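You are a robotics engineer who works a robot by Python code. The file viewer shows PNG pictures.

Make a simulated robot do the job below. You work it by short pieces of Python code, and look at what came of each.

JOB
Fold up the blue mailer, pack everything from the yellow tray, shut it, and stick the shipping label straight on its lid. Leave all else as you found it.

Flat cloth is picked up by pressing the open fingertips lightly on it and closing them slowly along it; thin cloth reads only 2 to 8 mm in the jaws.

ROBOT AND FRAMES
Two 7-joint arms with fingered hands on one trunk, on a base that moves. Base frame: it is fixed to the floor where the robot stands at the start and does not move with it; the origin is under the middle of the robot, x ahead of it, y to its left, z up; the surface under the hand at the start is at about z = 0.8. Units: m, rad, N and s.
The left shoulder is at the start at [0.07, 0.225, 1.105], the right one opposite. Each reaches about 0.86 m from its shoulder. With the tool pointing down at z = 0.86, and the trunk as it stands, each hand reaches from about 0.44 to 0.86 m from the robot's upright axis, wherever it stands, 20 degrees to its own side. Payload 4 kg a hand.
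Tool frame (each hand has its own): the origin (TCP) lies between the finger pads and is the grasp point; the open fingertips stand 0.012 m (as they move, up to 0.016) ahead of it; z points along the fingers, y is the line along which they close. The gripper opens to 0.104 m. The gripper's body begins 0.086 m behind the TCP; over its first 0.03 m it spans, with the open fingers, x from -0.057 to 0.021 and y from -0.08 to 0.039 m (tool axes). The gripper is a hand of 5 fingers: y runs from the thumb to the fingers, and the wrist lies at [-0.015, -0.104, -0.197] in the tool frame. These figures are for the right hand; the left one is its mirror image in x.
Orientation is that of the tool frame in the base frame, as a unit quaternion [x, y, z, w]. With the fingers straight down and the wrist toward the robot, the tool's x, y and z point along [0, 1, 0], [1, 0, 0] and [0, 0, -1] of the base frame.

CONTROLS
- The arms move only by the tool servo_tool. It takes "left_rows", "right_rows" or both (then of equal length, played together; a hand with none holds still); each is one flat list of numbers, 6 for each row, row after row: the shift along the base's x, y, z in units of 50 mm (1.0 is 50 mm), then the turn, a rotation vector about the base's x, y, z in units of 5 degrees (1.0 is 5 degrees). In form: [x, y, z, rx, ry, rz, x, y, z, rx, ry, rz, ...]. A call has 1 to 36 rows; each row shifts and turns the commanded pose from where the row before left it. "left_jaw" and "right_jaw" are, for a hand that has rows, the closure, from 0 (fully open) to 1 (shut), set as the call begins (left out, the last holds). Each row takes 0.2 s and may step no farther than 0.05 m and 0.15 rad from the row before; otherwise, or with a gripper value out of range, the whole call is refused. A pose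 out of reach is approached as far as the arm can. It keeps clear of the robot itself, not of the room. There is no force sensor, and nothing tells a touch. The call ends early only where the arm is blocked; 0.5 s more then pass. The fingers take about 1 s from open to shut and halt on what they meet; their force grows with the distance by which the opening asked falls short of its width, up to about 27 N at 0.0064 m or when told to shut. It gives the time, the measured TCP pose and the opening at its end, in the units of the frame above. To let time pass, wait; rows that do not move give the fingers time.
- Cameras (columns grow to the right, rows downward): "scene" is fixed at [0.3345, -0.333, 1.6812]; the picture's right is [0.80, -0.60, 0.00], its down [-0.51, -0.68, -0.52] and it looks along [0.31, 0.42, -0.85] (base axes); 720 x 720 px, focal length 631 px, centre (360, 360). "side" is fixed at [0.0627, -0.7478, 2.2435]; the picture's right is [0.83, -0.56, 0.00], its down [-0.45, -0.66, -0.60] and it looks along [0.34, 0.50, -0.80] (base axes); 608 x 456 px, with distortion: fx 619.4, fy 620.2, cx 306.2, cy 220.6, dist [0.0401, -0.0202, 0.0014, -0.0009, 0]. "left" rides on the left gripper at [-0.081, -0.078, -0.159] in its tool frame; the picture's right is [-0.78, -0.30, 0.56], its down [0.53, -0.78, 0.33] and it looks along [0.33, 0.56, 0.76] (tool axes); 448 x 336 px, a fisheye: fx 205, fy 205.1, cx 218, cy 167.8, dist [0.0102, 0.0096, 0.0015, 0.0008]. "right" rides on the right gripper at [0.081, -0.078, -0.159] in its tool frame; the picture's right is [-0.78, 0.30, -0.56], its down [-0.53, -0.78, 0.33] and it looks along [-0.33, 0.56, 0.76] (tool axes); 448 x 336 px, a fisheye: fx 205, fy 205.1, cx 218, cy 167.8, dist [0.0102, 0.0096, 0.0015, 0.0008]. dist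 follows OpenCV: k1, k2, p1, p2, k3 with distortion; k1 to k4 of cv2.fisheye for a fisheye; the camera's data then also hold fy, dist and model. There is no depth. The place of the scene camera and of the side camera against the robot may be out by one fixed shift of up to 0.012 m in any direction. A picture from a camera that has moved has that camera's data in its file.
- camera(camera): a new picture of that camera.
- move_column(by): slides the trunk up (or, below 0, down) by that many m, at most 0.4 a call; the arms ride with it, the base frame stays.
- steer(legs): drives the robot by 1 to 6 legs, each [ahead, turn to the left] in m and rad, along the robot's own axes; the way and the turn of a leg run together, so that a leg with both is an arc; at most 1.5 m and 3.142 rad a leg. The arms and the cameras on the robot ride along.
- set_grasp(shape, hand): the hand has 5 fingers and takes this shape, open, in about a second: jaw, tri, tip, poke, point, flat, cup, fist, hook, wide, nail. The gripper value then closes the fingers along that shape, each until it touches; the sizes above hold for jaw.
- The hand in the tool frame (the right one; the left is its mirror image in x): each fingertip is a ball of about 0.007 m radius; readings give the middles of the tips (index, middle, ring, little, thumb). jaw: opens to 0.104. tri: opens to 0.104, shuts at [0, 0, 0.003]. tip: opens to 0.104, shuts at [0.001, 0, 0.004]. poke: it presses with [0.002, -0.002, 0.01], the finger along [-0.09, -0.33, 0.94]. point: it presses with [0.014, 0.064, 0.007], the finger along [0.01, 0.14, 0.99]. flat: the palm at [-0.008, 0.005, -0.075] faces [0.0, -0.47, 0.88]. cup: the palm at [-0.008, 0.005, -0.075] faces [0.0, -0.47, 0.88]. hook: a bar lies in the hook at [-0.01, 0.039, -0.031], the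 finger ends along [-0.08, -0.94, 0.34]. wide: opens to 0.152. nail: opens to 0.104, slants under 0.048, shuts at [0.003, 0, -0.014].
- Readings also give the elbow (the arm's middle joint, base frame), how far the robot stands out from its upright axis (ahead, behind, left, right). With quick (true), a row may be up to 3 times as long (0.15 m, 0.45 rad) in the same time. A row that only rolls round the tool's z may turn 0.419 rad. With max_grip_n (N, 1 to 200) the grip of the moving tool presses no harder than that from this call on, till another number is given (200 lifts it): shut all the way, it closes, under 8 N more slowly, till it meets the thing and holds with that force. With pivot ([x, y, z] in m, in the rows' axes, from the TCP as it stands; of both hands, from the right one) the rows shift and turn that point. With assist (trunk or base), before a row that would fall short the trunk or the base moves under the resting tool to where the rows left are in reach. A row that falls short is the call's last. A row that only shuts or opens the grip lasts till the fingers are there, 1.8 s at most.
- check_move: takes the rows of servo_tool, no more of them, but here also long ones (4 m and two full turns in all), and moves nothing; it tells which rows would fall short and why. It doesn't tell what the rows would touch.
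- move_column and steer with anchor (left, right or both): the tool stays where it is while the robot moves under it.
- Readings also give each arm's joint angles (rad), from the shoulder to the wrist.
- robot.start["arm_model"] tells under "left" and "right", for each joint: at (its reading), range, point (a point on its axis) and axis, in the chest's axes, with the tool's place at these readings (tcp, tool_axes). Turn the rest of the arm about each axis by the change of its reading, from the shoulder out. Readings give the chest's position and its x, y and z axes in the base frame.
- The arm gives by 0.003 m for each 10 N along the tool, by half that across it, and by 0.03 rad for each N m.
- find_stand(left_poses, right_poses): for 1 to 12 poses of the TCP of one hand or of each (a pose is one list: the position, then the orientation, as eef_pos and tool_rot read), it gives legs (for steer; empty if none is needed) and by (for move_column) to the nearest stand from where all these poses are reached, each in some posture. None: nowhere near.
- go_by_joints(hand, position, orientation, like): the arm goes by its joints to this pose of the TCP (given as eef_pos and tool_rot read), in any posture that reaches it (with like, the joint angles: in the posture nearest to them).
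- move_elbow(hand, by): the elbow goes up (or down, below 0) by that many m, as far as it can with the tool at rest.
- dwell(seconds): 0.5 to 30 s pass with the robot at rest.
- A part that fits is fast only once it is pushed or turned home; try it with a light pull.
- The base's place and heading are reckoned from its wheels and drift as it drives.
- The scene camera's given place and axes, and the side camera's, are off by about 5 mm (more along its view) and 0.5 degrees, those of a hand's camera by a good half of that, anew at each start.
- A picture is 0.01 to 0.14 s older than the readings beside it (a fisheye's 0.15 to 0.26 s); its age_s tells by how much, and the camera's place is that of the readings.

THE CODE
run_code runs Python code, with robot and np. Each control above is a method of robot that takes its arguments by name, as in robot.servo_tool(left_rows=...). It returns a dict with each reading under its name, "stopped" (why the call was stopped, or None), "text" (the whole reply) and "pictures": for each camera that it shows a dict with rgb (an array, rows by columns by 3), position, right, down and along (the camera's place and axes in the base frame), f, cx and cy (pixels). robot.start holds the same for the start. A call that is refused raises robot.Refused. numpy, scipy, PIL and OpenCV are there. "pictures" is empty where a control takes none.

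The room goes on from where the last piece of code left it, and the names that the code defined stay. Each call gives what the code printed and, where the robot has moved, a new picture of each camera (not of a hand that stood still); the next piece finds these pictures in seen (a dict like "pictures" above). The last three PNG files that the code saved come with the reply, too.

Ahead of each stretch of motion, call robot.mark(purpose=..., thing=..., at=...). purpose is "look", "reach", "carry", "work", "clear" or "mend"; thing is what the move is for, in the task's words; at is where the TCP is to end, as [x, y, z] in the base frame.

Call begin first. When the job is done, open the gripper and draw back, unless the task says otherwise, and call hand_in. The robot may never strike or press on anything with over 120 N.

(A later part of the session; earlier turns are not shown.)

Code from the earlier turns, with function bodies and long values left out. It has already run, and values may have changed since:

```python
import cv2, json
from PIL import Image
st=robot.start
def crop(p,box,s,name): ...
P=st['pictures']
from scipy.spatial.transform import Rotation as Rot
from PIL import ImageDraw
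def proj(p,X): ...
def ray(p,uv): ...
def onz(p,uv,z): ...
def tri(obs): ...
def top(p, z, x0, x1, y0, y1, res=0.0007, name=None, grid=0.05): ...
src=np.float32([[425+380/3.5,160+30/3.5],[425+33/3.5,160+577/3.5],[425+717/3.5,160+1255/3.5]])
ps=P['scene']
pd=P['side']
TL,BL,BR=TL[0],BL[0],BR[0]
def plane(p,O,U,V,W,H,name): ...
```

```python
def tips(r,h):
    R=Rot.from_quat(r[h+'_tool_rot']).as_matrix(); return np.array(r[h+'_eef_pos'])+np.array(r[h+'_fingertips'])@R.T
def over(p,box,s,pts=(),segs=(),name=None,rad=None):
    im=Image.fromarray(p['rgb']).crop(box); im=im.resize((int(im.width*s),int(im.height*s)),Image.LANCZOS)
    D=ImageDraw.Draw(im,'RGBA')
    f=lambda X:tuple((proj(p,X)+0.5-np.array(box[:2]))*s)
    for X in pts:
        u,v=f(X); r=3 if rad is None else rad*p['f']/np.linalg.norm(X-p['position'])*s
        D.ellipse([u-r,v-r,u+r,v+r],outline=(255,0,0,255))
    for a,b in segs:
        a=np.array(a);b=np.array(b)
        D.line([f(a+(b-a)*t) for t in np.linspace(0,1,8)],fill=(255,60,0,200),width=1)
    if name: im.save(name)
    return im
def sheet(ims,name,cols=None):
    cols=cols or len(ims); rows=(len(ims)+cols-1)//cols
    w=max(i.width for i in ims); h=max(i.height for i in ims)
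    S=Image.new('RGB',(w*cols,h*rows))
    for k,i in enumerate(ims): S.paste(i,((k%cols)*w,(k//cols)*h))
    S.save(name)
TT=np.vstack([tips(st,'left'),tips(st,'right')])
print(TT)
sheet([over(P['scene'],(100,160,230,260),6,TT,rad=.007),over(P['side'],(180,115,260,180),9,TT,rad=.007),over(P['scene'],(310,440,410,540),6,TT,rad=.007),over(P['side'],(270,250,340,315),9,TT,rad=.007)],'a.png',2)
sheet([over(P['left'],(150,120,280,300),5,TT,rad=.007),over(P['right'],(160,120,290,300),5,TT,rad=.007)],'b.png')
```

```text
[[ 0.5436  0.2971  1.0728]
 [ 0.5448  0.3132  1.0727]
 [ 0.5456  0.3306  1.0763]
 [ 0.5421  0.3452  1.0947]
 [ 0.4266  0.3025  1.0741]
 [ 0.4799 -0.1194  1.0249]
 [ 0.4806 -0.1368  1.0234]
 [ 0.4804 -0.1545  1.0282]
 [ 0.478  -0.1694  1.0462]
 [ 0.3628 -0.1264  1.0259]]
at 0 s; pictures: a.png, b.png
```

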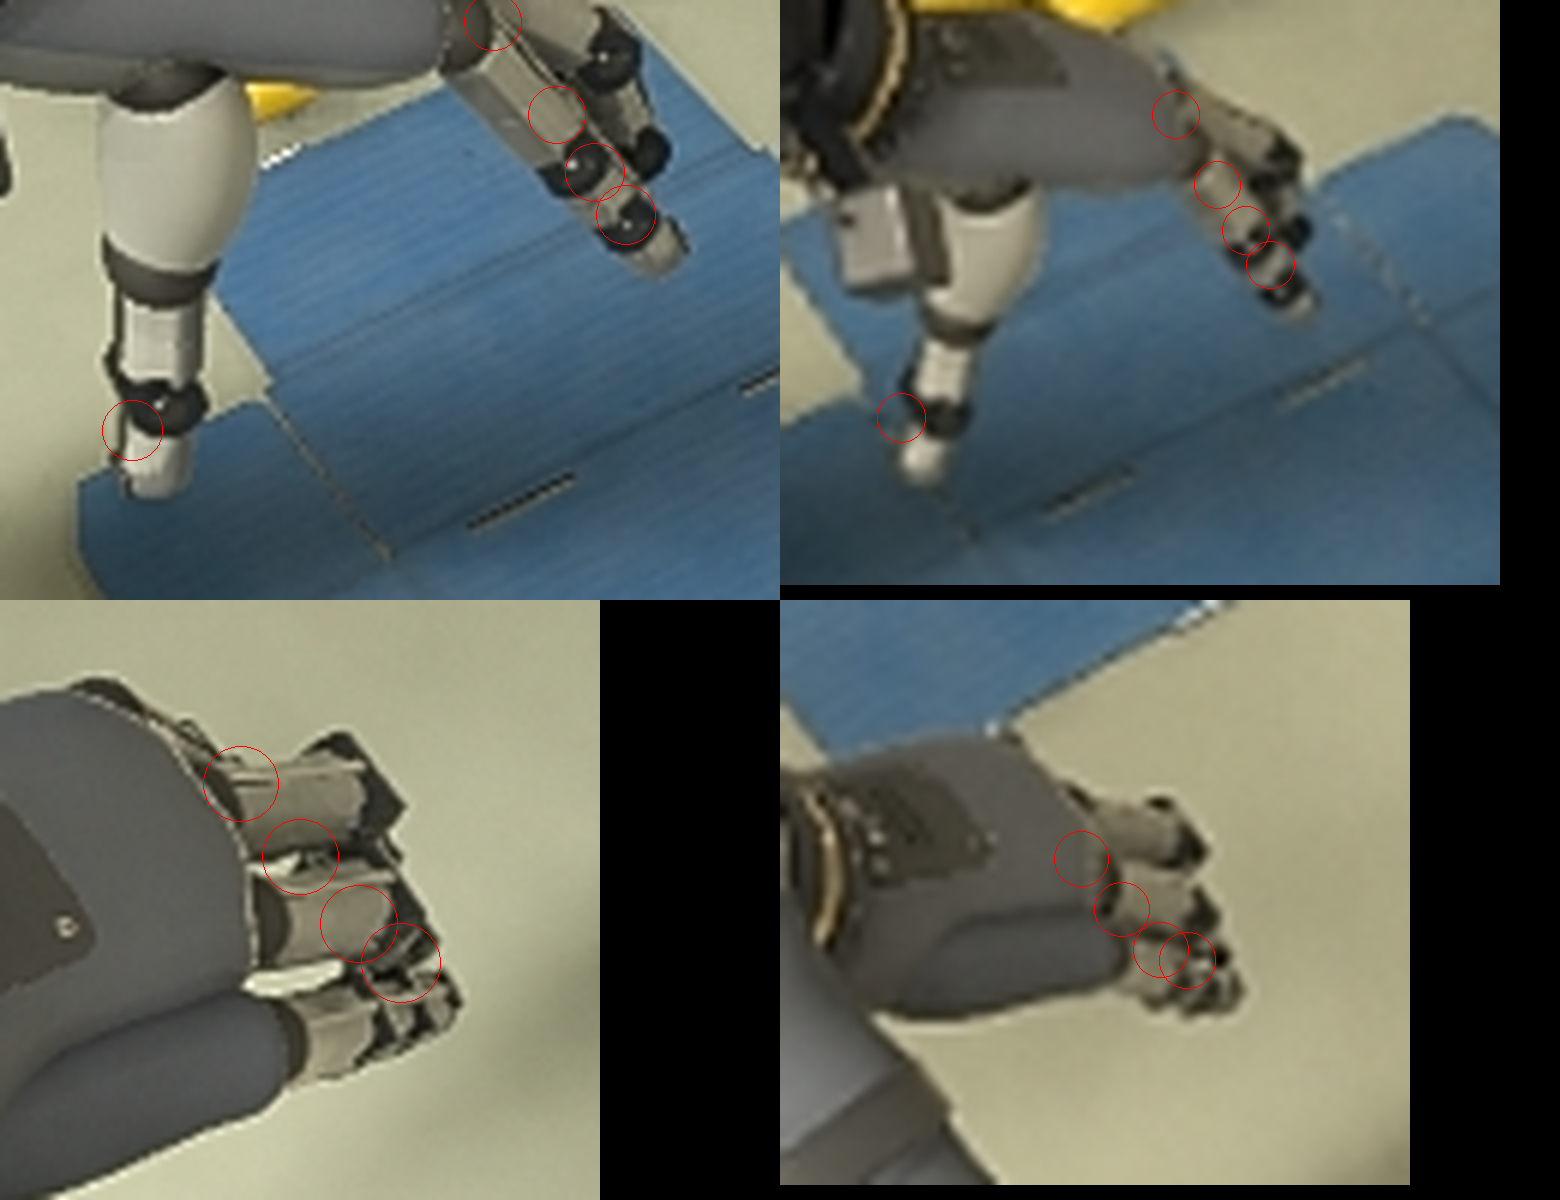

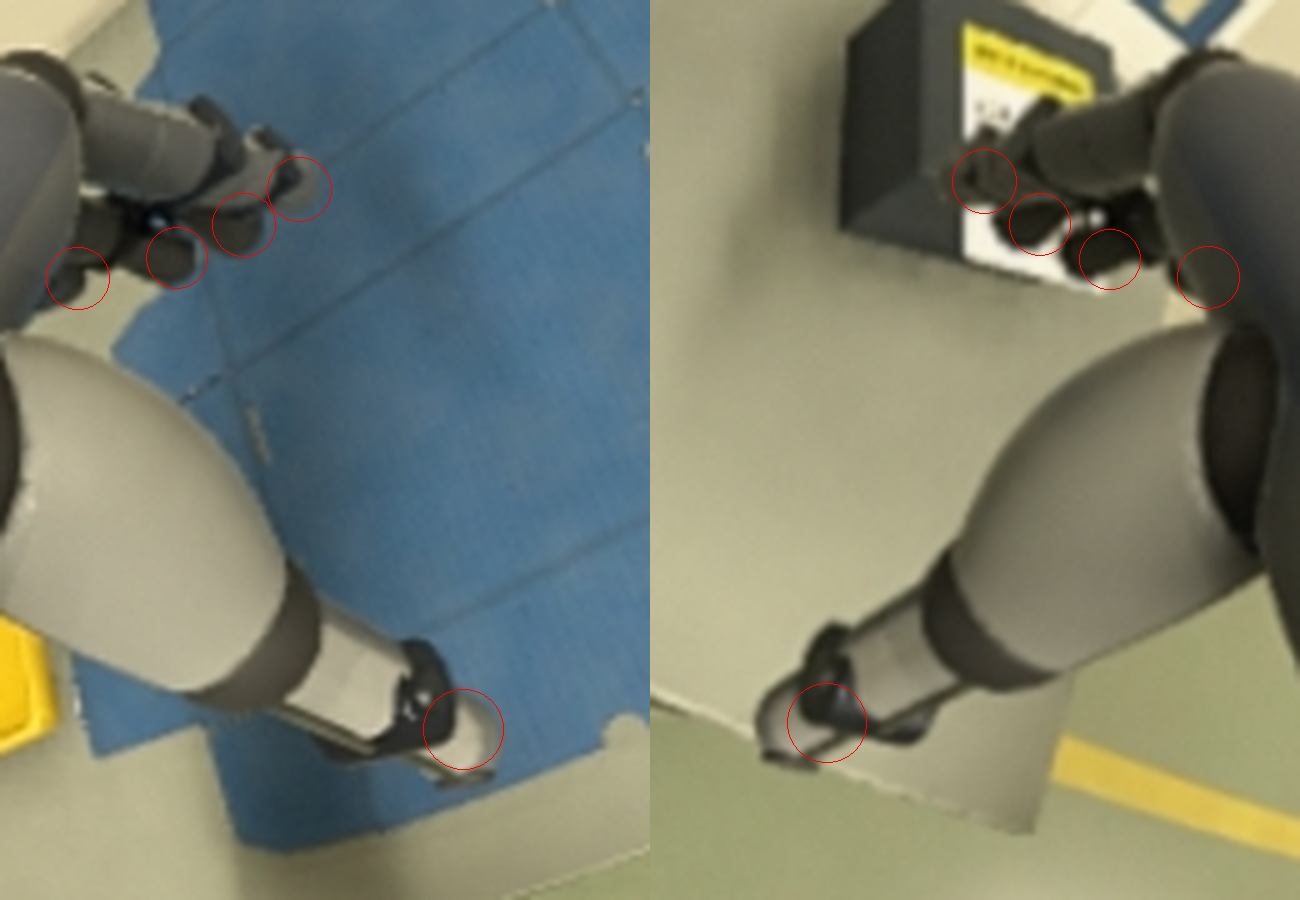

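```python
from scipy.optimize import least_squares
def t2px(cam,c,r,y1): return proj(P[cam],np.array([1.0-0.0007*r,y1-0.0007*c,0.8]))
F=[dict(scene=(808.5,509),side=(816,510),left=(797.5,499),right=(364,509)),
dict(scene=(807.5,644),side=(816,644),left=(798,639),right=(363.5,645)),
dict(scene=(443,642),side=(456,644)),
dict(scene=(445,505),side=(456,510),left=(429,499)),
dict(scene=(1063,460),side=(1071,457),left=(1057,446),right=(616,459)),
dict(scene=(1062,696),left=(1057,690),right=(617,697)),
dict(scene=(624,806),side=(638,807),left=(615,805)),
dict(scene=(912,130),side=(917,127),left=(897,107),right=(462,129)),
dict(scene=(349,124),side=(358,129)),
dict(scene=(936,356),side=(943,357),left=(925,342),right=(490,357)),
dict(scene=(934,798),left=(927,794),right=(491,799)),
dict(scene=(316,792),side=(331,795),left=(302,793)),
]
OBS=[(i,c,t2px(c,*uv,0.5 if c=='right' else 0.8)) for i,f in enumerate(F) for c,uv in f.items()]
g=lambda u,v,s,x0,y0:np.array([u/s+x0-.5,v/s+y0-.5])
TO=[(TT[0],'scene',g(657,247,6,100,160)),(TT[4],'scene',g(157,467,6,100,160)),(TT[0],'side',g(512,300,9,180,115)),(TT[4],'side',g(145,458,9,180,115)),
(TT[0],'left',g(295,183,5,150,120)),(TT[1],'left',g(238,225,5,150,120)),(TT[2],'left',g(170,256,5,150,120)),(TT[4],'left',g(463,735,5,150,120)),
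(TT[9],'right',g(145,720,5,160,120)),(TT[6],'right',g(375,222,5,160,120)),(TT[7],'right',g(442,250,5,160,120))]
cams=['scene','side','left','right']
def adj(p,v):
    # v: shift, rotation, both in the camera's own axes
    q=dict(p); A=np.array([p['right'],p['down'],p['along']]).T
    U,_,Vt=np.linalg.svd(A); A=U@Vt
    q['position']=p['position']+A@v[:3]; B=A@Rot.from_rotvec(v[3:]).as_matrix()
    q['right'],q['down'],q['along']=B.T; return q
def res(x):
    C={c:adj(P[c],x[6*i:6*i+6]) for i,c in enumerate(cams)}; z=x[24]; pts=x[25:].reshape(-1,2); r=[]
    for i,c,uv in OBS: r+=list((proj(C[c],np.r_[pts[i],z])-uv)/0.5)
    for X,c,uv in TO: r+=list((proj(C[c],X)-uv)/1.0)
    for i,c in enumerate(cams):
        r+=list(x[6*i:6*i+3]/(0.008 if i<2 else 0.003))+list(x[6*i+3:6*i+6]/(0.008 if i<2 else 0.005))
    return np.array(r)
x0=np.r_[np.zeros(24),0.8,np.array([[1-.0007*f['scene'][1],.8-.0007*f['scene'][0]] for f in F]).ravel()]
s=least_squares(res,x0,x_scale=0.01)
print(s.x[:24].reshape(4,6),s.x[24],s.x[25:].reshape(-1,2),np.round(s.fun,1))
cov=np.linalg.inv(s.jac.T@s.jac); print(np.sqrt(np.diag(cov))[24:28])
CAL={c:s.x[6*i:6*i+6] for i,c in enumerate(cams)}
```

```text
[[-0.0062 -0.0078 -0.0022  0.0008  0.0028 -0.0072]
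 [-0.003  -0.0016 -0.0009  0.0057 -0.0019  0.0013]
 [ 0.0006 -0.0001  0.003  -0.004   0.0018  0.0053]
 [ 0.0047  0.0013  0.0004  0.0024 -0.0005  0.003 ]] 0.8030280751048284 [[0.6454 0.2426]
 [0.5502 0.2426]
 [0.5504 0.4978]
 [0.6463 0.4972]
 [0.6809 0.0645]
 [0.5142 0.0641]
 [0.4357 0.3696]
 [0.9131 0.1727]
 [0.9141 0.5672]
 [0.753  0.1542]
 [0.4425 0.1532]
 [0.4446 0.5857]] [ 0.3 -0.   0.7  0.1  0.1  0.4 -0.7 -0.   0.1  0.1  0.1  0.4 -0.4 -0.3 -0.4  0.   0.2 -0.  -0.4  0.1 -0.   0.2  0.7 -0.1 -0.1  0.5  0.3 -0.1 -0.7 -0.2 -0.
  0.6  0.7  0.1 -0.5  0.2 -0.3 -0.   0.6 -0.2  0.3  0.5 -0.5 -0.2 -0.4 -0.  -0.  -0.5 -0.4  0.   0.5 -0.1  0.4  0.2 -0.1  0.1  0.2 -0.1 -0.3  0.2  0.5 -0.4
  0.3 -0.1 -0.1 -0.4  0.   0.   0.4 -0.1 -0.3 -0.4 -0.  -0.2 -0.2  0.1  0.2 -0.1 -0.9  0.2  0.3 -1.   0.   0.4 -0.1 -0.1 -0.2  0.4 -0.  -0.6  0.1 -0.1 -0.
 -0.4  1.2 -0.2 -1.  -0.3 -0.3  1.2 -0.8 -1.  -0.3  0.1  0.3 -0.9 -0.4 -0.2 -0.1  0.7 -0.2  0.2  0.2 -0.   1.  -0.8  0.4  1.1  1.6  0.4  0.1  0.5 -0.1  0.6]
[0.0026 0.0017 0.0015 0.0013]
at 0 s; pictures: none, as the robot has not moved
```

```python
AM=st['arm_model']
def rv(v): return Rot.from_rotvec(v).as_matrix()
def fk(h,q,full=False):
    m=AM[h]; R=np.eye(3); t=np.zeros(3); pts=[]; axs=[]
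    for i in range(7):
        a=np.array(m['axis'][i]); a=a/np.linalg.norm(a); p=np.array(m['point'][i])
        pts.append(R@p+t); axs.append(R@a)
        Ri=rv(a*(q[i]-m['at'][i])); t=R@(p-Ri@p)+t; R=R@Ri
    X=R@np.array(m['tcp'])+t; Rt=R@np.array(m['tool_axes']).T
    return (X,Rt,np.array(pts),np.array(axs)) if full else (X,Rt)
for h in('left','right'):
    X,Rt,pts,axs=fk(h,st[h+'_joint angles'],True); print(X,Rt,pts)
R0=np.array([[0,1,0],[1,0,0],[0,0,-1.]])
D2R=np.pi/180
def ori(yaw=0,pitch=0,roll=0):
    # yaw about z (wrist->fingers heading), pitch>0 fingers point forward, roll>0 fingertips swing to the heading's left
    return rv([0,0,yaw*D2R])@rv([roll*D2R,0,0])@rv([0,-pitch*D2R,0])@R0
def ik(h,X,R,chest,hd=0,q0=None,w=0.01):
    C=rv([0,0,hd]); Xc=C.T@(np.array(X)-chest); Rc=C.T@R
    rg=np.array(AM[h]['range']); q0=np.clip(np.array(q0 if q0 is not None else [0.8,0.7,-0.4,1.7,1.0,-1.2,0.6]),rg[:,0]+.03,rg[:,1]-.03)
    def f(q):
        x,r=fk(h,q); return np.r_[(x-Xc)*10,Rot.from_matrix(r@Rc.T).as_rotvec()*2,w*(q-q0)]
    s=least_squares(f,q0,bounds=(rg[:,0]+.02,rg[:,1]-.02))
    x,r,pts,_=fk(h,s.x,True)
    return s.x,np.linalg.norm(x-Xc),np.linalg.norm(Rot.from_matrix(r@Rc.T).as_rotvec()),C@pts[3]+chest
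for bx in (0.0,0.08):
  for cz in (1.105,1.2):
    ch=np.array([bx,0.37,cz]); print('chest',ch)
    for X,o in [((0.44,0.34,0.81),(0,25,0)),((0.44,0.34,0.81),(20,35,0)),((0.6,0.3,0.81),(45,0,0)),((0.88,0.19,0.81),(45,25,0)),((0.88,0.19,0.81),(70,25,0)),((0.6,0.08,0.81),(90,25,0)),((0.6,0.27,0.85),(90,-20,0)),((0.68,0.3,1.0),(70,50,0))]:
        q,e,er,el=ik('right',X,ori(*o),ch); print(X,o,np.round(q,2),round(e,3),round(er,3),el)
```

```text
[ 0.4849  0.302  -0.03  ] [[-0.      1.     -0.0003]
 [ 1.      0.     -0.0003]
 [-0.0003 -0.0003 -1.    ]] [[ 0.0698  0.1549  0.0001]
 [ 0.0698  0.2249  0.0001]
 [ 0.1254  0.3026 -0.026 ]
 [ 0.268   0.4794 -0.0724]
 [ 0.3149  0.4355  0.0058]
 [ 0.3805  0.317   0.1673]
 [ 0.4136  0.3171  0.1233]]
[ 0.4224 -0.1258 -0.0778] [[-0.0005  1.      0.0003]
 [ 1.      0.0005 -0.0012]
 [-0.0012  0.0003 -1.    ]] [[ 0.0698 -0.1551  0.0001]
 [ 0.0698 -0.2251  0.0001]
 [ 0.147  -0.2864 -0.0095]
 [ 0.3384 -0.4166 -0.0217]
 [ 0.3448 -0.3284  0.0274]
 [ 0.318  -0.1407  0.1194]
 [ 0.3511 -0.1406  0.0755]]
chest [0.    0.37  1.105]
(0.44, 0.34, 0.81) (0, 25, 0) [ 0.39  0.35 -1.12  2.26 -0.48 -1.64  1.06] 0.0 0.0 [0.1972 0.0502 0.8151]
(0.44, 0.34, 0.81) (20, 35, 0) [ 0.04  0.44 -0.8   2.32 -0.41 -0.97  0.73] 0.0 0.0 [0.0952 0.0181 0.8008]
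(0.6, 0.3, 0.81) (45, 0, 0) [ 0.88  0.44 -0.83  1.56  0.92 -1.24 -0.01] 0.0 0.0 [0.3134 0.0174 0.9216]
(0.88, 0.19, 0.81) (45, 25, 0) [ 1.26  0.11 -0.26  0.13  1.38 -0.69 -1.43] 0.047 0.181 [0.3888 0.113  1.0242]
(0.88, 0.19, 0.81) (70, 25, 0) [ 1.29  0.15 -0.44  0.13  1.58 -0.92 -1.67] 0.077 0.354 [0.3891 0.1028 1.0303]
(0.6, 0.08, 0.81) (90, 25, 0) [ 0.94  0.49 -0.2   0.67  1.53 -1.83 -1.66] 0.0 0.0 [ 0.3177 -0.0076  0.9482]
(0.6, 0.27, 0.85) (90, -20, 0) [ 1.15  0.27 -0.87  1.18  1.18 -1.71 -0.86] 0.0 0.0 [0.3686 0.0713 0.9841]
(0.68, 0.3, 1.0) (70, 50, 0) [ 0.9   0.2  -0.14  1.17  1.59 -1.25 -1.04] 0.0 0.0 [0.3361 0.0811 0.9198]
chest [0.   0.37 1.2 ]
(0.44, 0.34, 0.81) (0, 25, 0) [ 0.22  0.37 -1.12  2.05 -0.64 -1.36  1.2 ] 0.0 0.0 [0.1454 0.0413 0.8953]
(0.44, 0.34, 0.81) (20, 35, 0) [-0.29  0.16 -0.51  2.07 -0.37 -0.51  0.37] 0.0 0.0 [-0.0084  0.102   0.8817]
(0.6, 0.3, 0.81) (45, 0, 0) [ 0.76  0.41 -0.88  1.43  0.86 -1.04 -0.09] 0.0 0.0 [0.2913 0.0265 0.985 ]
(0.88, 0.19, 0.81) (45, 25, 0) [ 1.14  0.1  -0.3   0.13  1.55 -0.57 -1.6 ] 0.069 0.229 [0.3762 0.1189 1.0787]
(0.88, 0.19, 0.81) (70, 25, 0) [ 1.17  0.14 -0.54  0.13  1.74 -0.81 -1.79] 0.095 0.4 [0.3783 0.1086 1.0869]
(0.6, 0.08, 0.81) (90, 25, 0) [ 1.07  0.4  -0.17  0.13  1.33 -1.71 -2.07] 0.004 0.02 [0.3471 0.021  1.0694]
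(0.6, 0.27, 0.85) (90, -20, 0) [ 1.02  0.25 -0.91  1.09  1.11 -1.54 -0.96] 0.0 0.0 [0.3517 0.0772 1.0411]
(0.68, 0.3, 1.0) (70, 50, 0) [ 0.79  0.16 -0.09  1.06  1.61 -1.25 -1.27] 0.0 0.0 [0.3151 0.0939 0.9844]
chest [0.08  0.37  1.105]
(0.44, 0.34, 0.81) (0, 25, 0) [ 0.25  0.34 -1.28  2.41 -0.71 -1.76  1.05] 0.0 0.0 [0.2347 0.0517 0.7995]
(0.44, 0.34, 0.81) (20, 35, 0) [-0.13  0.51 -0.95  2.47 -0.68 -1.03  0.84] 0.0 0.0 [ 0.1239 -0.0031  0.8106]
(0.6, 0.3, 0.81) (45, 0, 0) [ 0.77  0.56 -0.85  1.9   0.86 -1.3   0.19] 0.0 0.0 [ 0.3585 -0.0185  0.9075]
(0.88, 0.19, 0.81) (45, 25, 0) [ 1.24  0.16 -0.17  0.16  1.3  -0.91 -1.4 ] 0.001 0.002 [0.4647 0.0969 1.0164]
(0.88, 0.19, 0.81) (70, 25, 0) [ 1.27  0.18 -0.22  0.13  1.38 -1.14 -1.66] 0.034 0.177 [0.4666 0.0905 1.0275]
(0.6, 0.08, 0.81) (90, 25, 0) [ 0.58  0.61 -0.08  1.21  1.69 -1.8  -1.43] 0.0 0.0 [ 0.3142 -0.0437  0.889 ]
(0.6, 0.27, 0.85) (90, -20, 0) [ 1.04  0.42 -0.89  1.6   1.24 -1.73 -0.62] 0.0 0.0 [0.4209 0.0239 0.9595]
(0.68, 0.3, 1.0) (70, 50, 0) [ 0.69  0.31 -0.16  1.59  1.6  -1.18 -0.83] 0.0 0.0 [0.365  0.0481 0.8735]
chest [0.08 0.37 1.2 ]
(0.44, 0.34, 0.81) (0, 25, 0) [ 0.1   0.42 -1.26  2.18 -0.82 -1.48  1.26] 0.0 0.0 [0.1862 0.0282 0.8929]
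(0.44, 0.34, 0.81) (20, 35, 0) [-0.21  0.54 -0.95  2.19 -0.92 -0.78  1.14] 0.0 0.0 [ 0.1009 -0.0097  0.912 ]
(0.6, 0.3, 0.81) (45, 0, 0) [ 0.63  0.55 -0.91  1.76  0.75 -1.09  0.11] 0.0 0.0 [ 0.3296 -0.0132  0.9721]
(0.88, 0.19, 0.81) (45, 25, 0) [ 1.11  0.13 -0.12  0.13  1.39 -0.76 -1.61] 0.018 0.074 [0.4518 0.1048 1.0717]
(0.88, 0.19, 0.81) (70, 25, 0) [ 1.14  0.16 -0.24  0.13  1.44 -1.01 -1.8 ] 0.05 0.24 [0.4543 0.0965 1.0808]
(0.6, 0.08, 0.81) (90, 25, 0) [ 0.55  0.56 -0.14  0.98  1.61 -1.73 -1.69] 0.0 0.0 [ 0.3136 -0.0269  0.9699]
(0.6, 0.27, 0.85) (90, -20, 0) [ 0.9   0.43 -0.97  1.52  1.14 -1.56 -0.72] 0.0 0.0 [0.398  0.0233 1.0186]
(0.68, 0.3, 1.0) (70, 50, 0) [ 0.54  0.25 -0.12  1.49  1.62 -1.18 -1.08] 0.0 0.0 [0.3306 0.0655 0.9349]
at 0 s; pictures: none, as the robot has not moved
```

```python
crop(P['side'],(0,0,608,456),2.6,'a.png')
crop(P['left'],(0,0,448,336),3,'b.png')
```

```text
at 0 s; pictures: a.png, b.png
```

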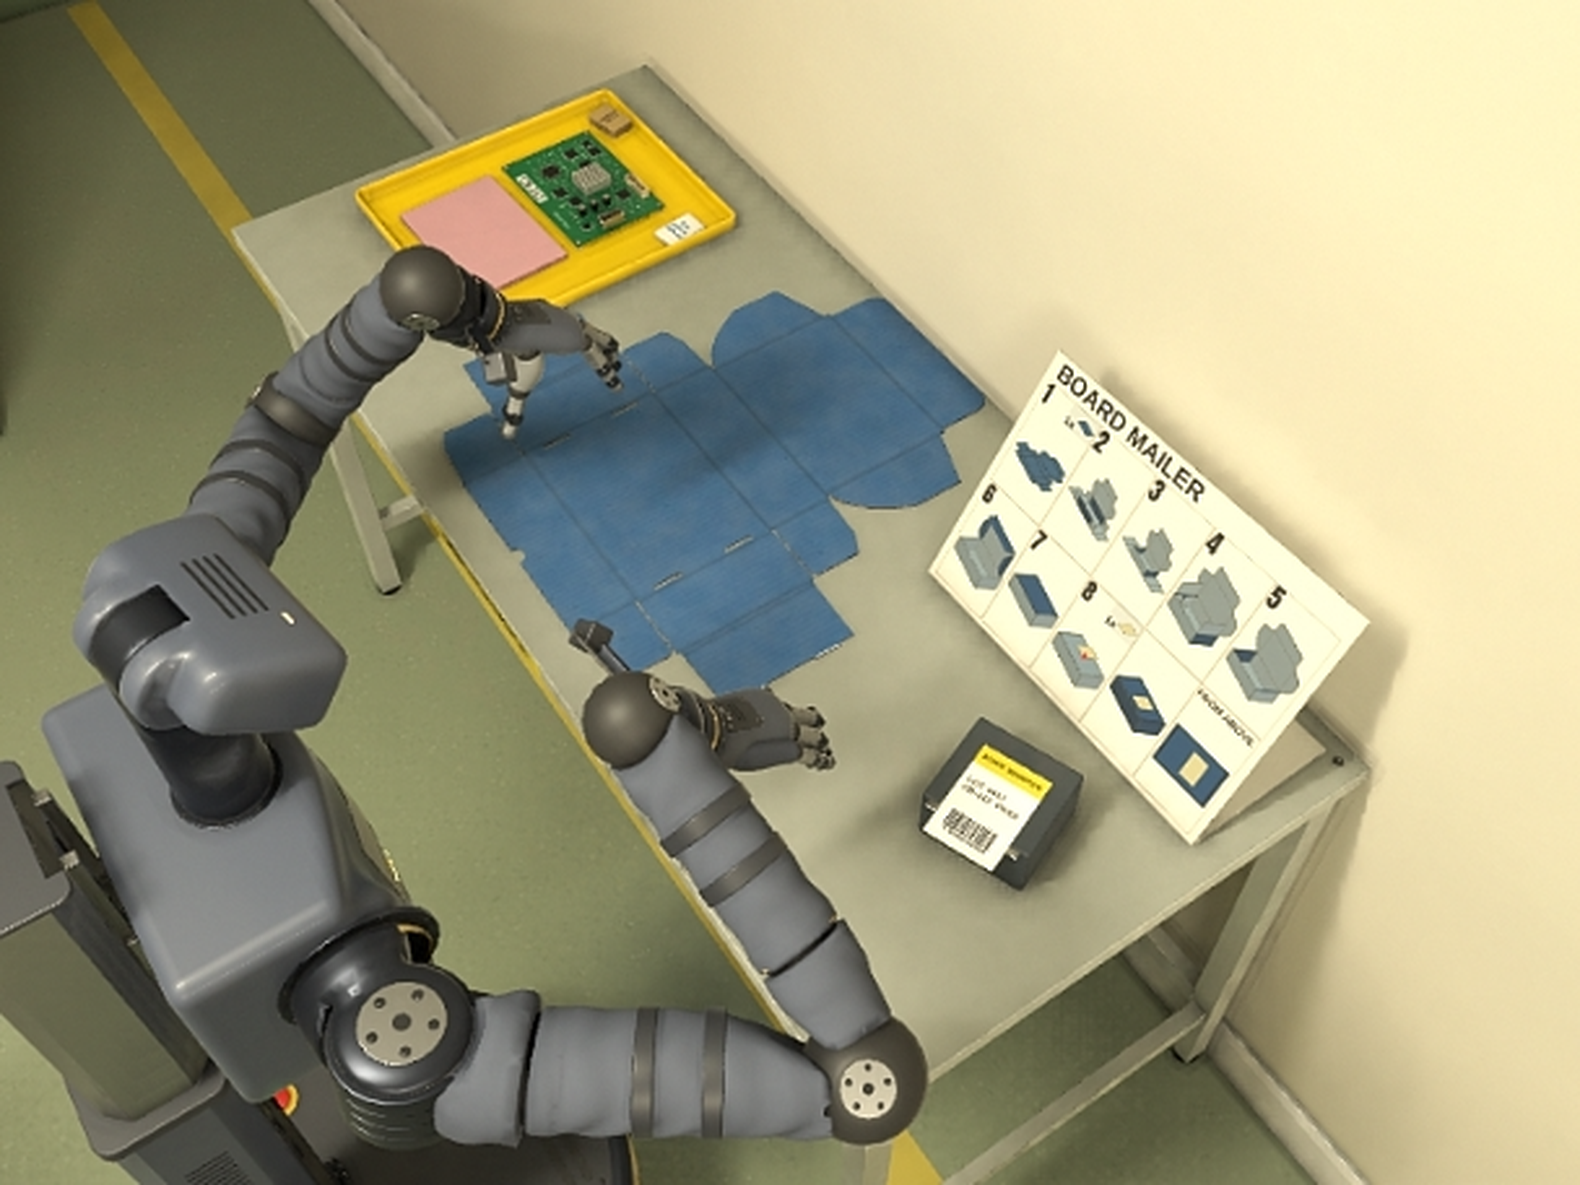

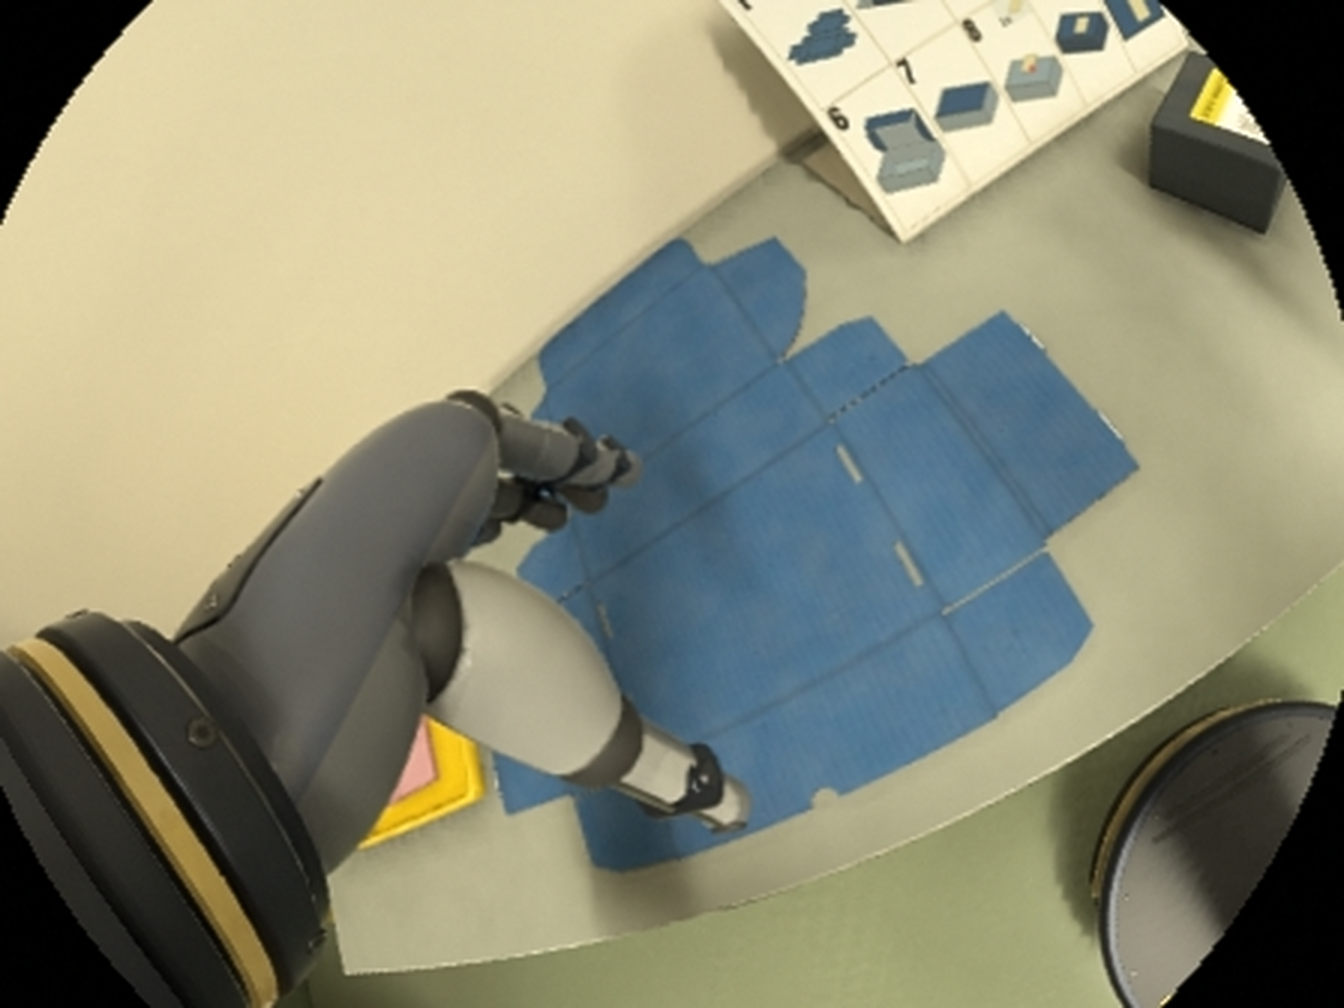

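```python
ODO=np.zeros(3)  # world->odometry correction dx,dy,dtheta (about point ODC)
ODC=np.array([0.6,0.37,0.8])
def w2o(X):
    return (np.asarray(X,float)-ODC)@rv([0,0,ODO[2]]).T+ODC+np.r_[ODO[:2],0]
def cal(p,c):
    q=adj(p,CAL[c])
    if c in('scene','side'):
        Rz=rv([0,0,ODO[2]]); q['position']=w2o(q['position'])
        for k in('right','down','along'): q[k]=Rz@q[k]
    return q
P0={c:cal(P[c],c) for c in cams}
def snap(cs=cams):
    global V
    V={}
    for c in cs:
        r=robot.camera(camera=c); V[c]=cal(r['pictures'][c],c)
    return V
def show(r):
    print('t',r.get('time_s'),'stopped',r.get('stopped'))
    for h in('left','right'):
        if h+'_eef_pos' in r: print(h,r[h+'_eef_pos'],r[h+'_tool_rot'],'gap',r.get(h+'_finger_gap'),'q',r.get(h+'_joint angles'),'el',r.get(h+'_elbow'))
robot.mark(purpose='reach',thing='blue mailer',at=[0.565,0.6725,1.15])
r=robot.steer(legs=[[0,1.357],[0.379,0],[0,-1.355]]); print(r['text'])
r=robot.move_column(by=0.07); print(r['text'])
LAST=r
```

```text
time_s: 9.1
left_eef_pos: [0.578, 0.6541, 1.0748]
left_tool_rot: [0.725, 0.689, 0.0, 0.0]
left_finger_gap: 0.1039
left_shape: jaw
left_fingertips: [[-0.0055, 0.0582, 0.003], [0.0106, 0.0594, 0.0031], [0.028, 0.0602, -0.0005], [0.0426, 0.0568, -0.0189], [0.0001, -0.0588, 0.0017]]
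left_joint angles: [1.129, 0.904, -0.363, 2.058, 1.119, -2.009, 0.668]
left_elbow: [0.3714, 0.8411, 1.0291]
right_eef_pos: [0.4958, 0.2286, 1.0257]
right_tool_rot: [0.725, 0.689, 0.001, 0.0]
right_finger_gap: 0.1036
right_shape: jaw
right_fingertips: [[0.0065, 0.0579, 0.0028], [-0.0109, 0.0586, 0.0043], [-0.0286, 0.0584, -0.0005], [-0.0435, 0.056, -0.0185], [-0.0005, -0.0592, 0.0018]]
right_joint angles: [1.445, 0.668, -0.953, 2.337, 1.173, -2.009, 1.391]
right_elbow: [0.395, -0.0574, 1.0826]
trunk travel left (down, up): [-0.6, 0.34]
robot x, y, heading: [0.0775, 0.3749, -0.052]
stands out: [0.561, 0.27, 0.562, 0.493]
chest position: [0.0795, 0.3758, 1.1053]
chest axes: [[0.9987, -0.0507, -0.0001], [0.0507, 0.9987, -0.0005], [0.0001, 0.0005, 1.0]]
time_s: 10.5
left_eef_pos: [0.5798, 0.654, 1.1444]
left_tool_rot: [0.724, 0.689, 0.0, -0.001]
left_finger_gap: 0.1039
left_shape: jaw
left_fingertips: [[-0.0055, 0.0582, 0.003], [0.0106, 0.0594, 0.0031], [0.028, 0.0602, -0.0005], [0.0426, 0.0568, -0.0189], [0.0001, -0.0588, 0.0017]]
left_joint angles: [1.14, 0.906, -0.37, 2.054, 1.124, -2.007, 0.67]
left_elbow: [0.3702, 0.8423, 1.1023]
right_eef_pos: [0.4961, 0.2283, 1.0959]
right_tool_rot: [0.725, 0.689, -0.001, -0.001]
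right_finger_gap: 0.1036
right_shape: jaw
right_fingertips: [[0.0065, 0.0579, 0.0028], [-0.0109, 0.0586, 0.0043], [-0.0286, 0.0584, -0.0005], [-0.0435, 0.056, -0.0185], [-0.0005, -0.0592, 0.0018]]
right_joint angles: [1.452, 0.67, -0.953, 2.334, 1.178, -2.007, 1.389]
right_elbow: [0.3974, -0.0562, 1.1535]
trunk travel left (down, up): [-0.67, 0.27]
robot x, y, heading: [0.0775, 0.3749, -0.05]
stands out: [0.562, 0.27, 0.562, 0.494]
chest position: [0.0796, 0.3752, 1.1718]
chest axes: [[0.9988, -0.0497, -0.0005], [0.0497, 0.9988, -0.0001], [0.0005, 0.0001, 1.0]]
at 11 s; pictures: scene, right, left, side
```

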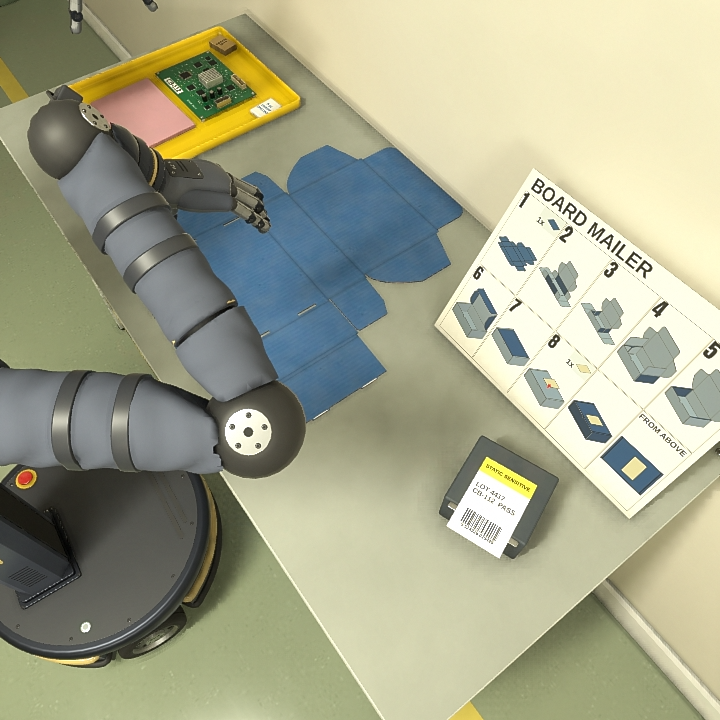

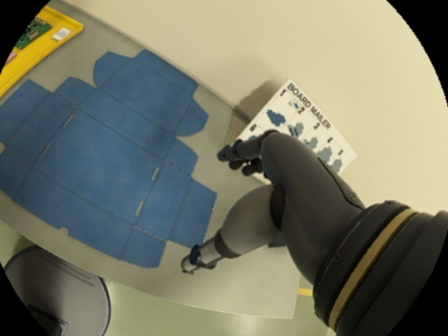

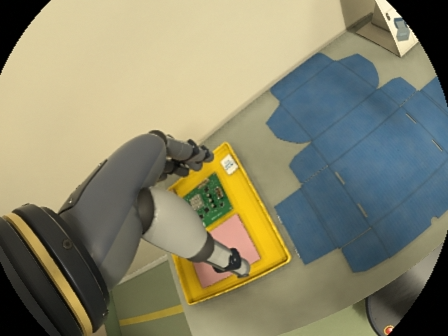

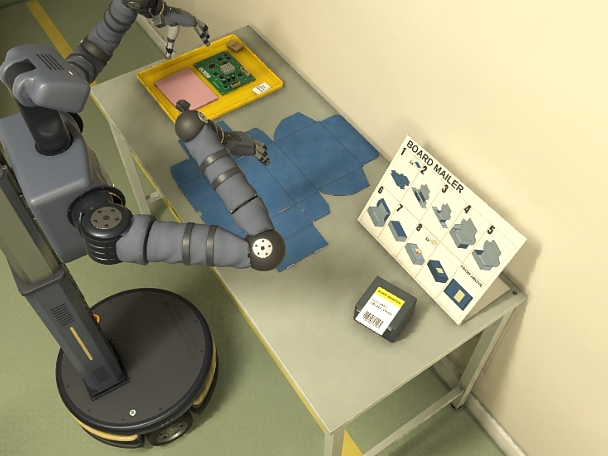

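```python
V={c:cal(seen[c],c) for c in cams}
top(P0['scene'],0.802,0.35,1.05,0.0,0.85,name='a.png')
top(V['right'],0.802,0.35,1.05,0.0,0.85,name='b.png')
top(V['left'],0.802,0.35,1.05,0.0,0.85,name='c.png')
```

```text
at 11 s; pictures: a.png, b.png, c.png
```

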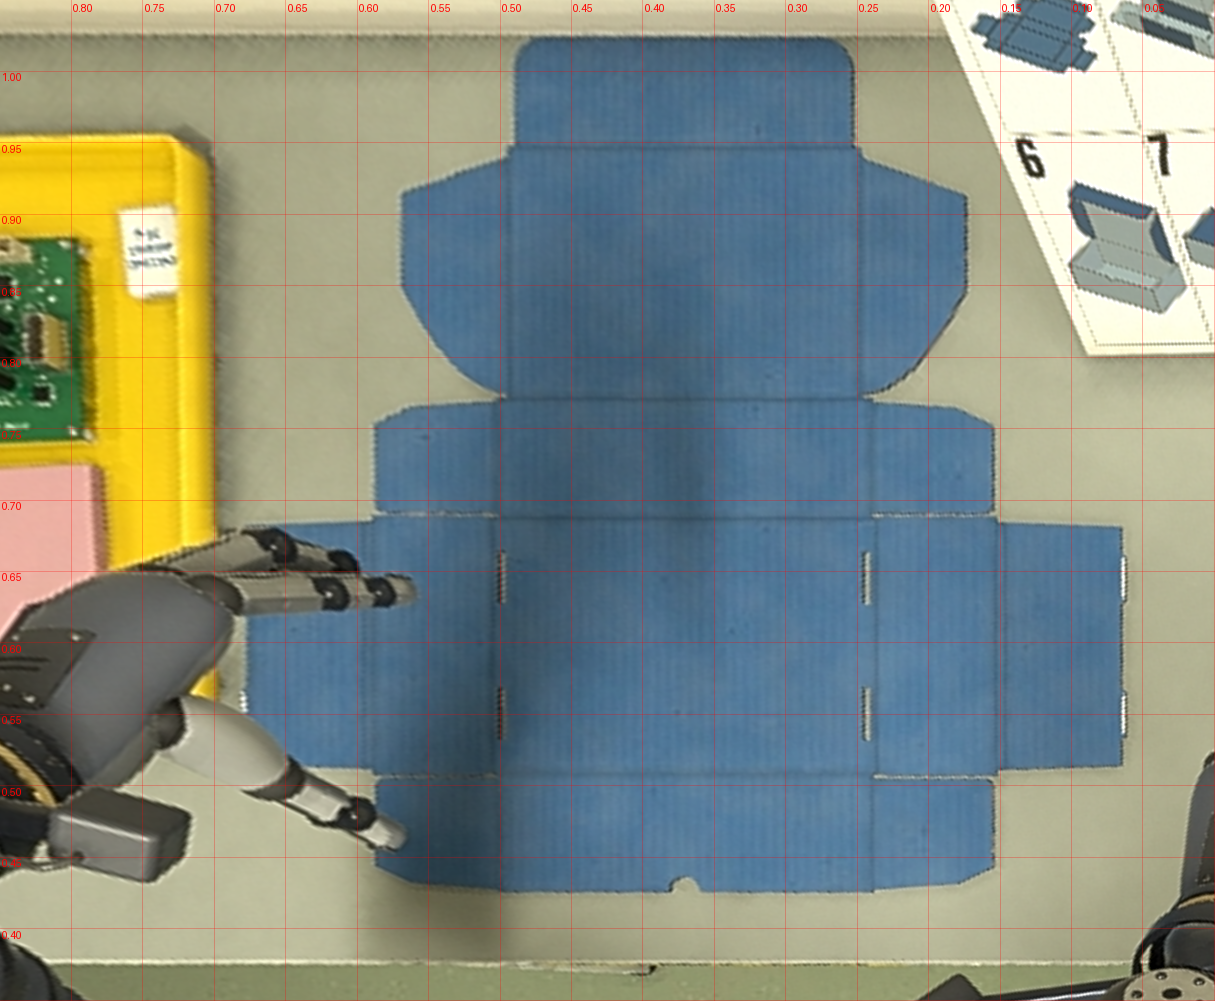

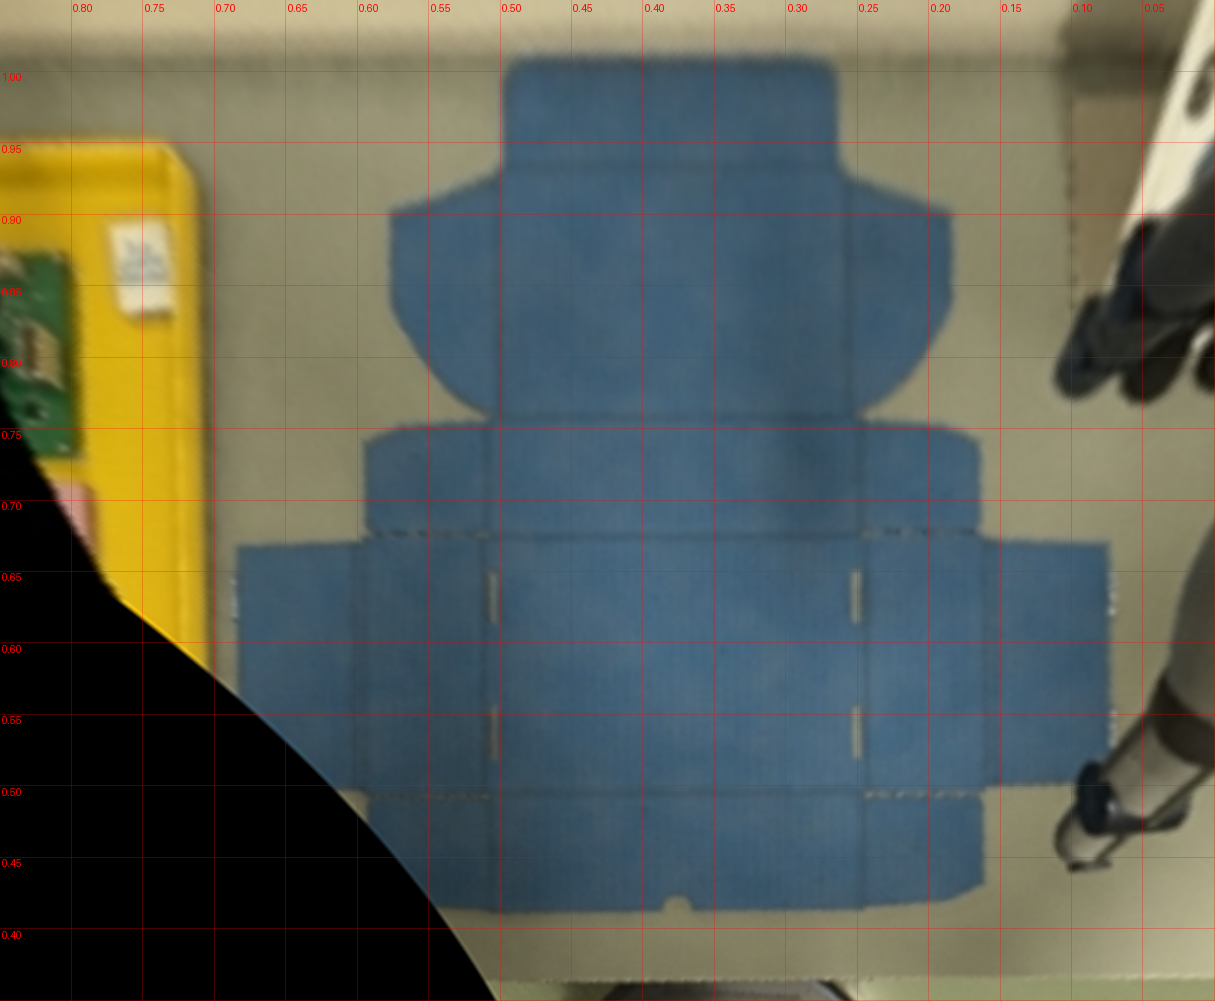

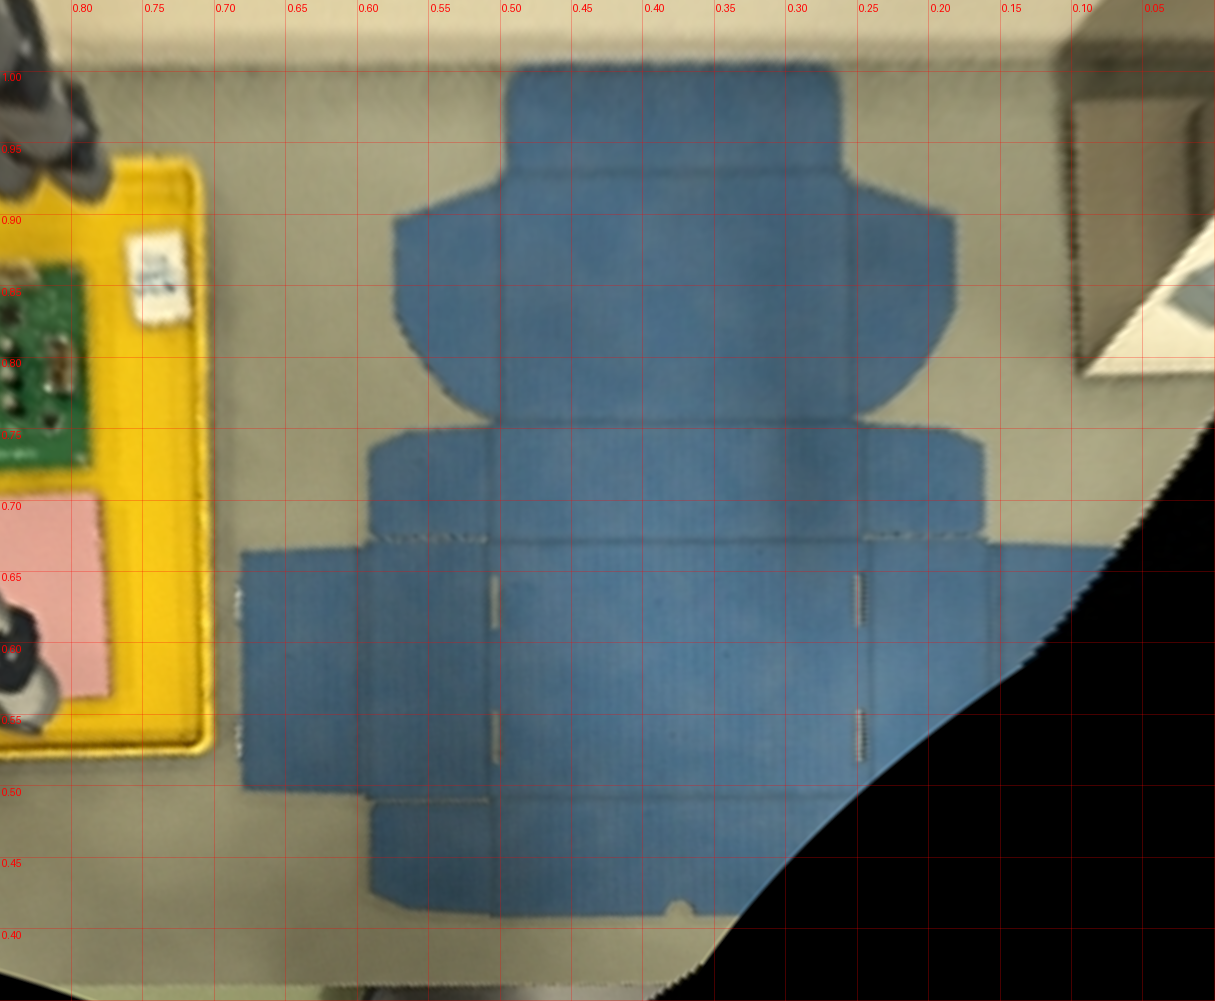

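```python
P1={c:dict(seen[c]) for c in cams}; R1=LAST
def t2(c,cc,r): return proj(V[c],np.array([1.05-0.0007*r,0.85-0.0007*cc,0.802]))
F2={0:dict(right=(856,596),left=(860,600)),1:dict(right=(856.5,732),left=(860.5,735.5)),2:dict(right=(493.5,733),left=(495.5,737)),3:dict(right=(493,597),left=(495,602)),
4:dict(right=(1109,543)),5:dict(right=(1111,783)),6:dict(right=(677,896),left=(679,900)),7:dict(right=(953,210),left=(956,215)),8:dict(right=(390,210),left=(394,218)),9:dict(right=(981,441),left=(985,443)),10:dict(right=(985,884)),11:dict(left=(370,891))}
OBS2=[(i,c,t2(c,*uv)) for i,f in F2.items() for c,uv in f.items()]
def res2(x):
    r=list(res(x[:-3])); o=x[-3:]; z=x[24]; pts=x[25:-3].reshape(-1,2)
    C={c:adj(P1[c],x[6*i:6*i+6]) for i,c in enumerate(cams)}
    for i,c,uv in OBS2:
        X=(np.r_[pts[i],z]-ODC)@rv([0,0,o[2]]).T+ODC+np.r_[o[:2],0]
        r+=list((proj(C[c],X)-uv)/0.7)
    return np.array(r)
s2=least_squares(res2,np.r_[s.x,0,0,0],x_scale=0.01)
print(s2.x[:24].reshape(4,6),s2.x[24],s2.x[-3:],np.round(s2.fun[-2*len(OBS2):],1))
cov=np.linalg.inv(s2.jac.T@s2.jac); print(np.sqrt(np.diag(cov))[24:28])
CAL={c:s2.x[6*i:6*i+6] for i,c in enumerate(cams)}; ODO=s2.x[-3:].copy()
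print(w2o(np.c_[s2.x[25:-3].reshape(-1,2),np.full(12,s2.x[24])]))
```

```text
[[-0.0077 -0.0087 -0.0018  0.0002  0.0043 -0.0072]
 [-0.0041 -0.0023 -0.0006  0.0053 -0.0012  0.0013]
 [ 0.001   0.0003  0.0043 -0.0037 -0.0001  0.0051]
 [ 0.0049  0.0006 -0.0005 -0.0001 -0.0007  0.0022]] 0.801781275317395 [-0.015   0.0067  0.0068] [ 0.   0.2 -0.6 -0.2  0.2  0.3 -0.3 -0.  -0.3  0.5 -0.4  0.  -0.2  0.2 -0.7 -0.6  0.2  0.4  0.4 -0.3  0.   0.3 -0.  -0.1 -0.1  0.5 -0.1 -0.2 -0.8  0.7 -0.6
  0.   0.1  0.2  0.   0.1  0.   0.5 -0.5 -0.5]
[0.0024 0.0016 0.0013 0.0013]
[[0.6319 0.2505 0.8018]
 [0.5366 0.2499 0.8018]
 [0.5354 0.5048 0.8018]
 [0.6311 0.505  0.8018]
 [0.6688 0.0725 0.8018]
 [0.5017 0.0711 0.8018]
 [0.4215 0.3761 0.8018]
 [0.9006 0.1824 0.8018]
 [0.8989 0.5764 0.8018]
 [0.7404 0.1627 0.8018]
 [0.4294 0.1598 0.8018]
 [0.4286 0.5921 0.8018]]
at 11 s; pictures: none, as the robot has not moved
```

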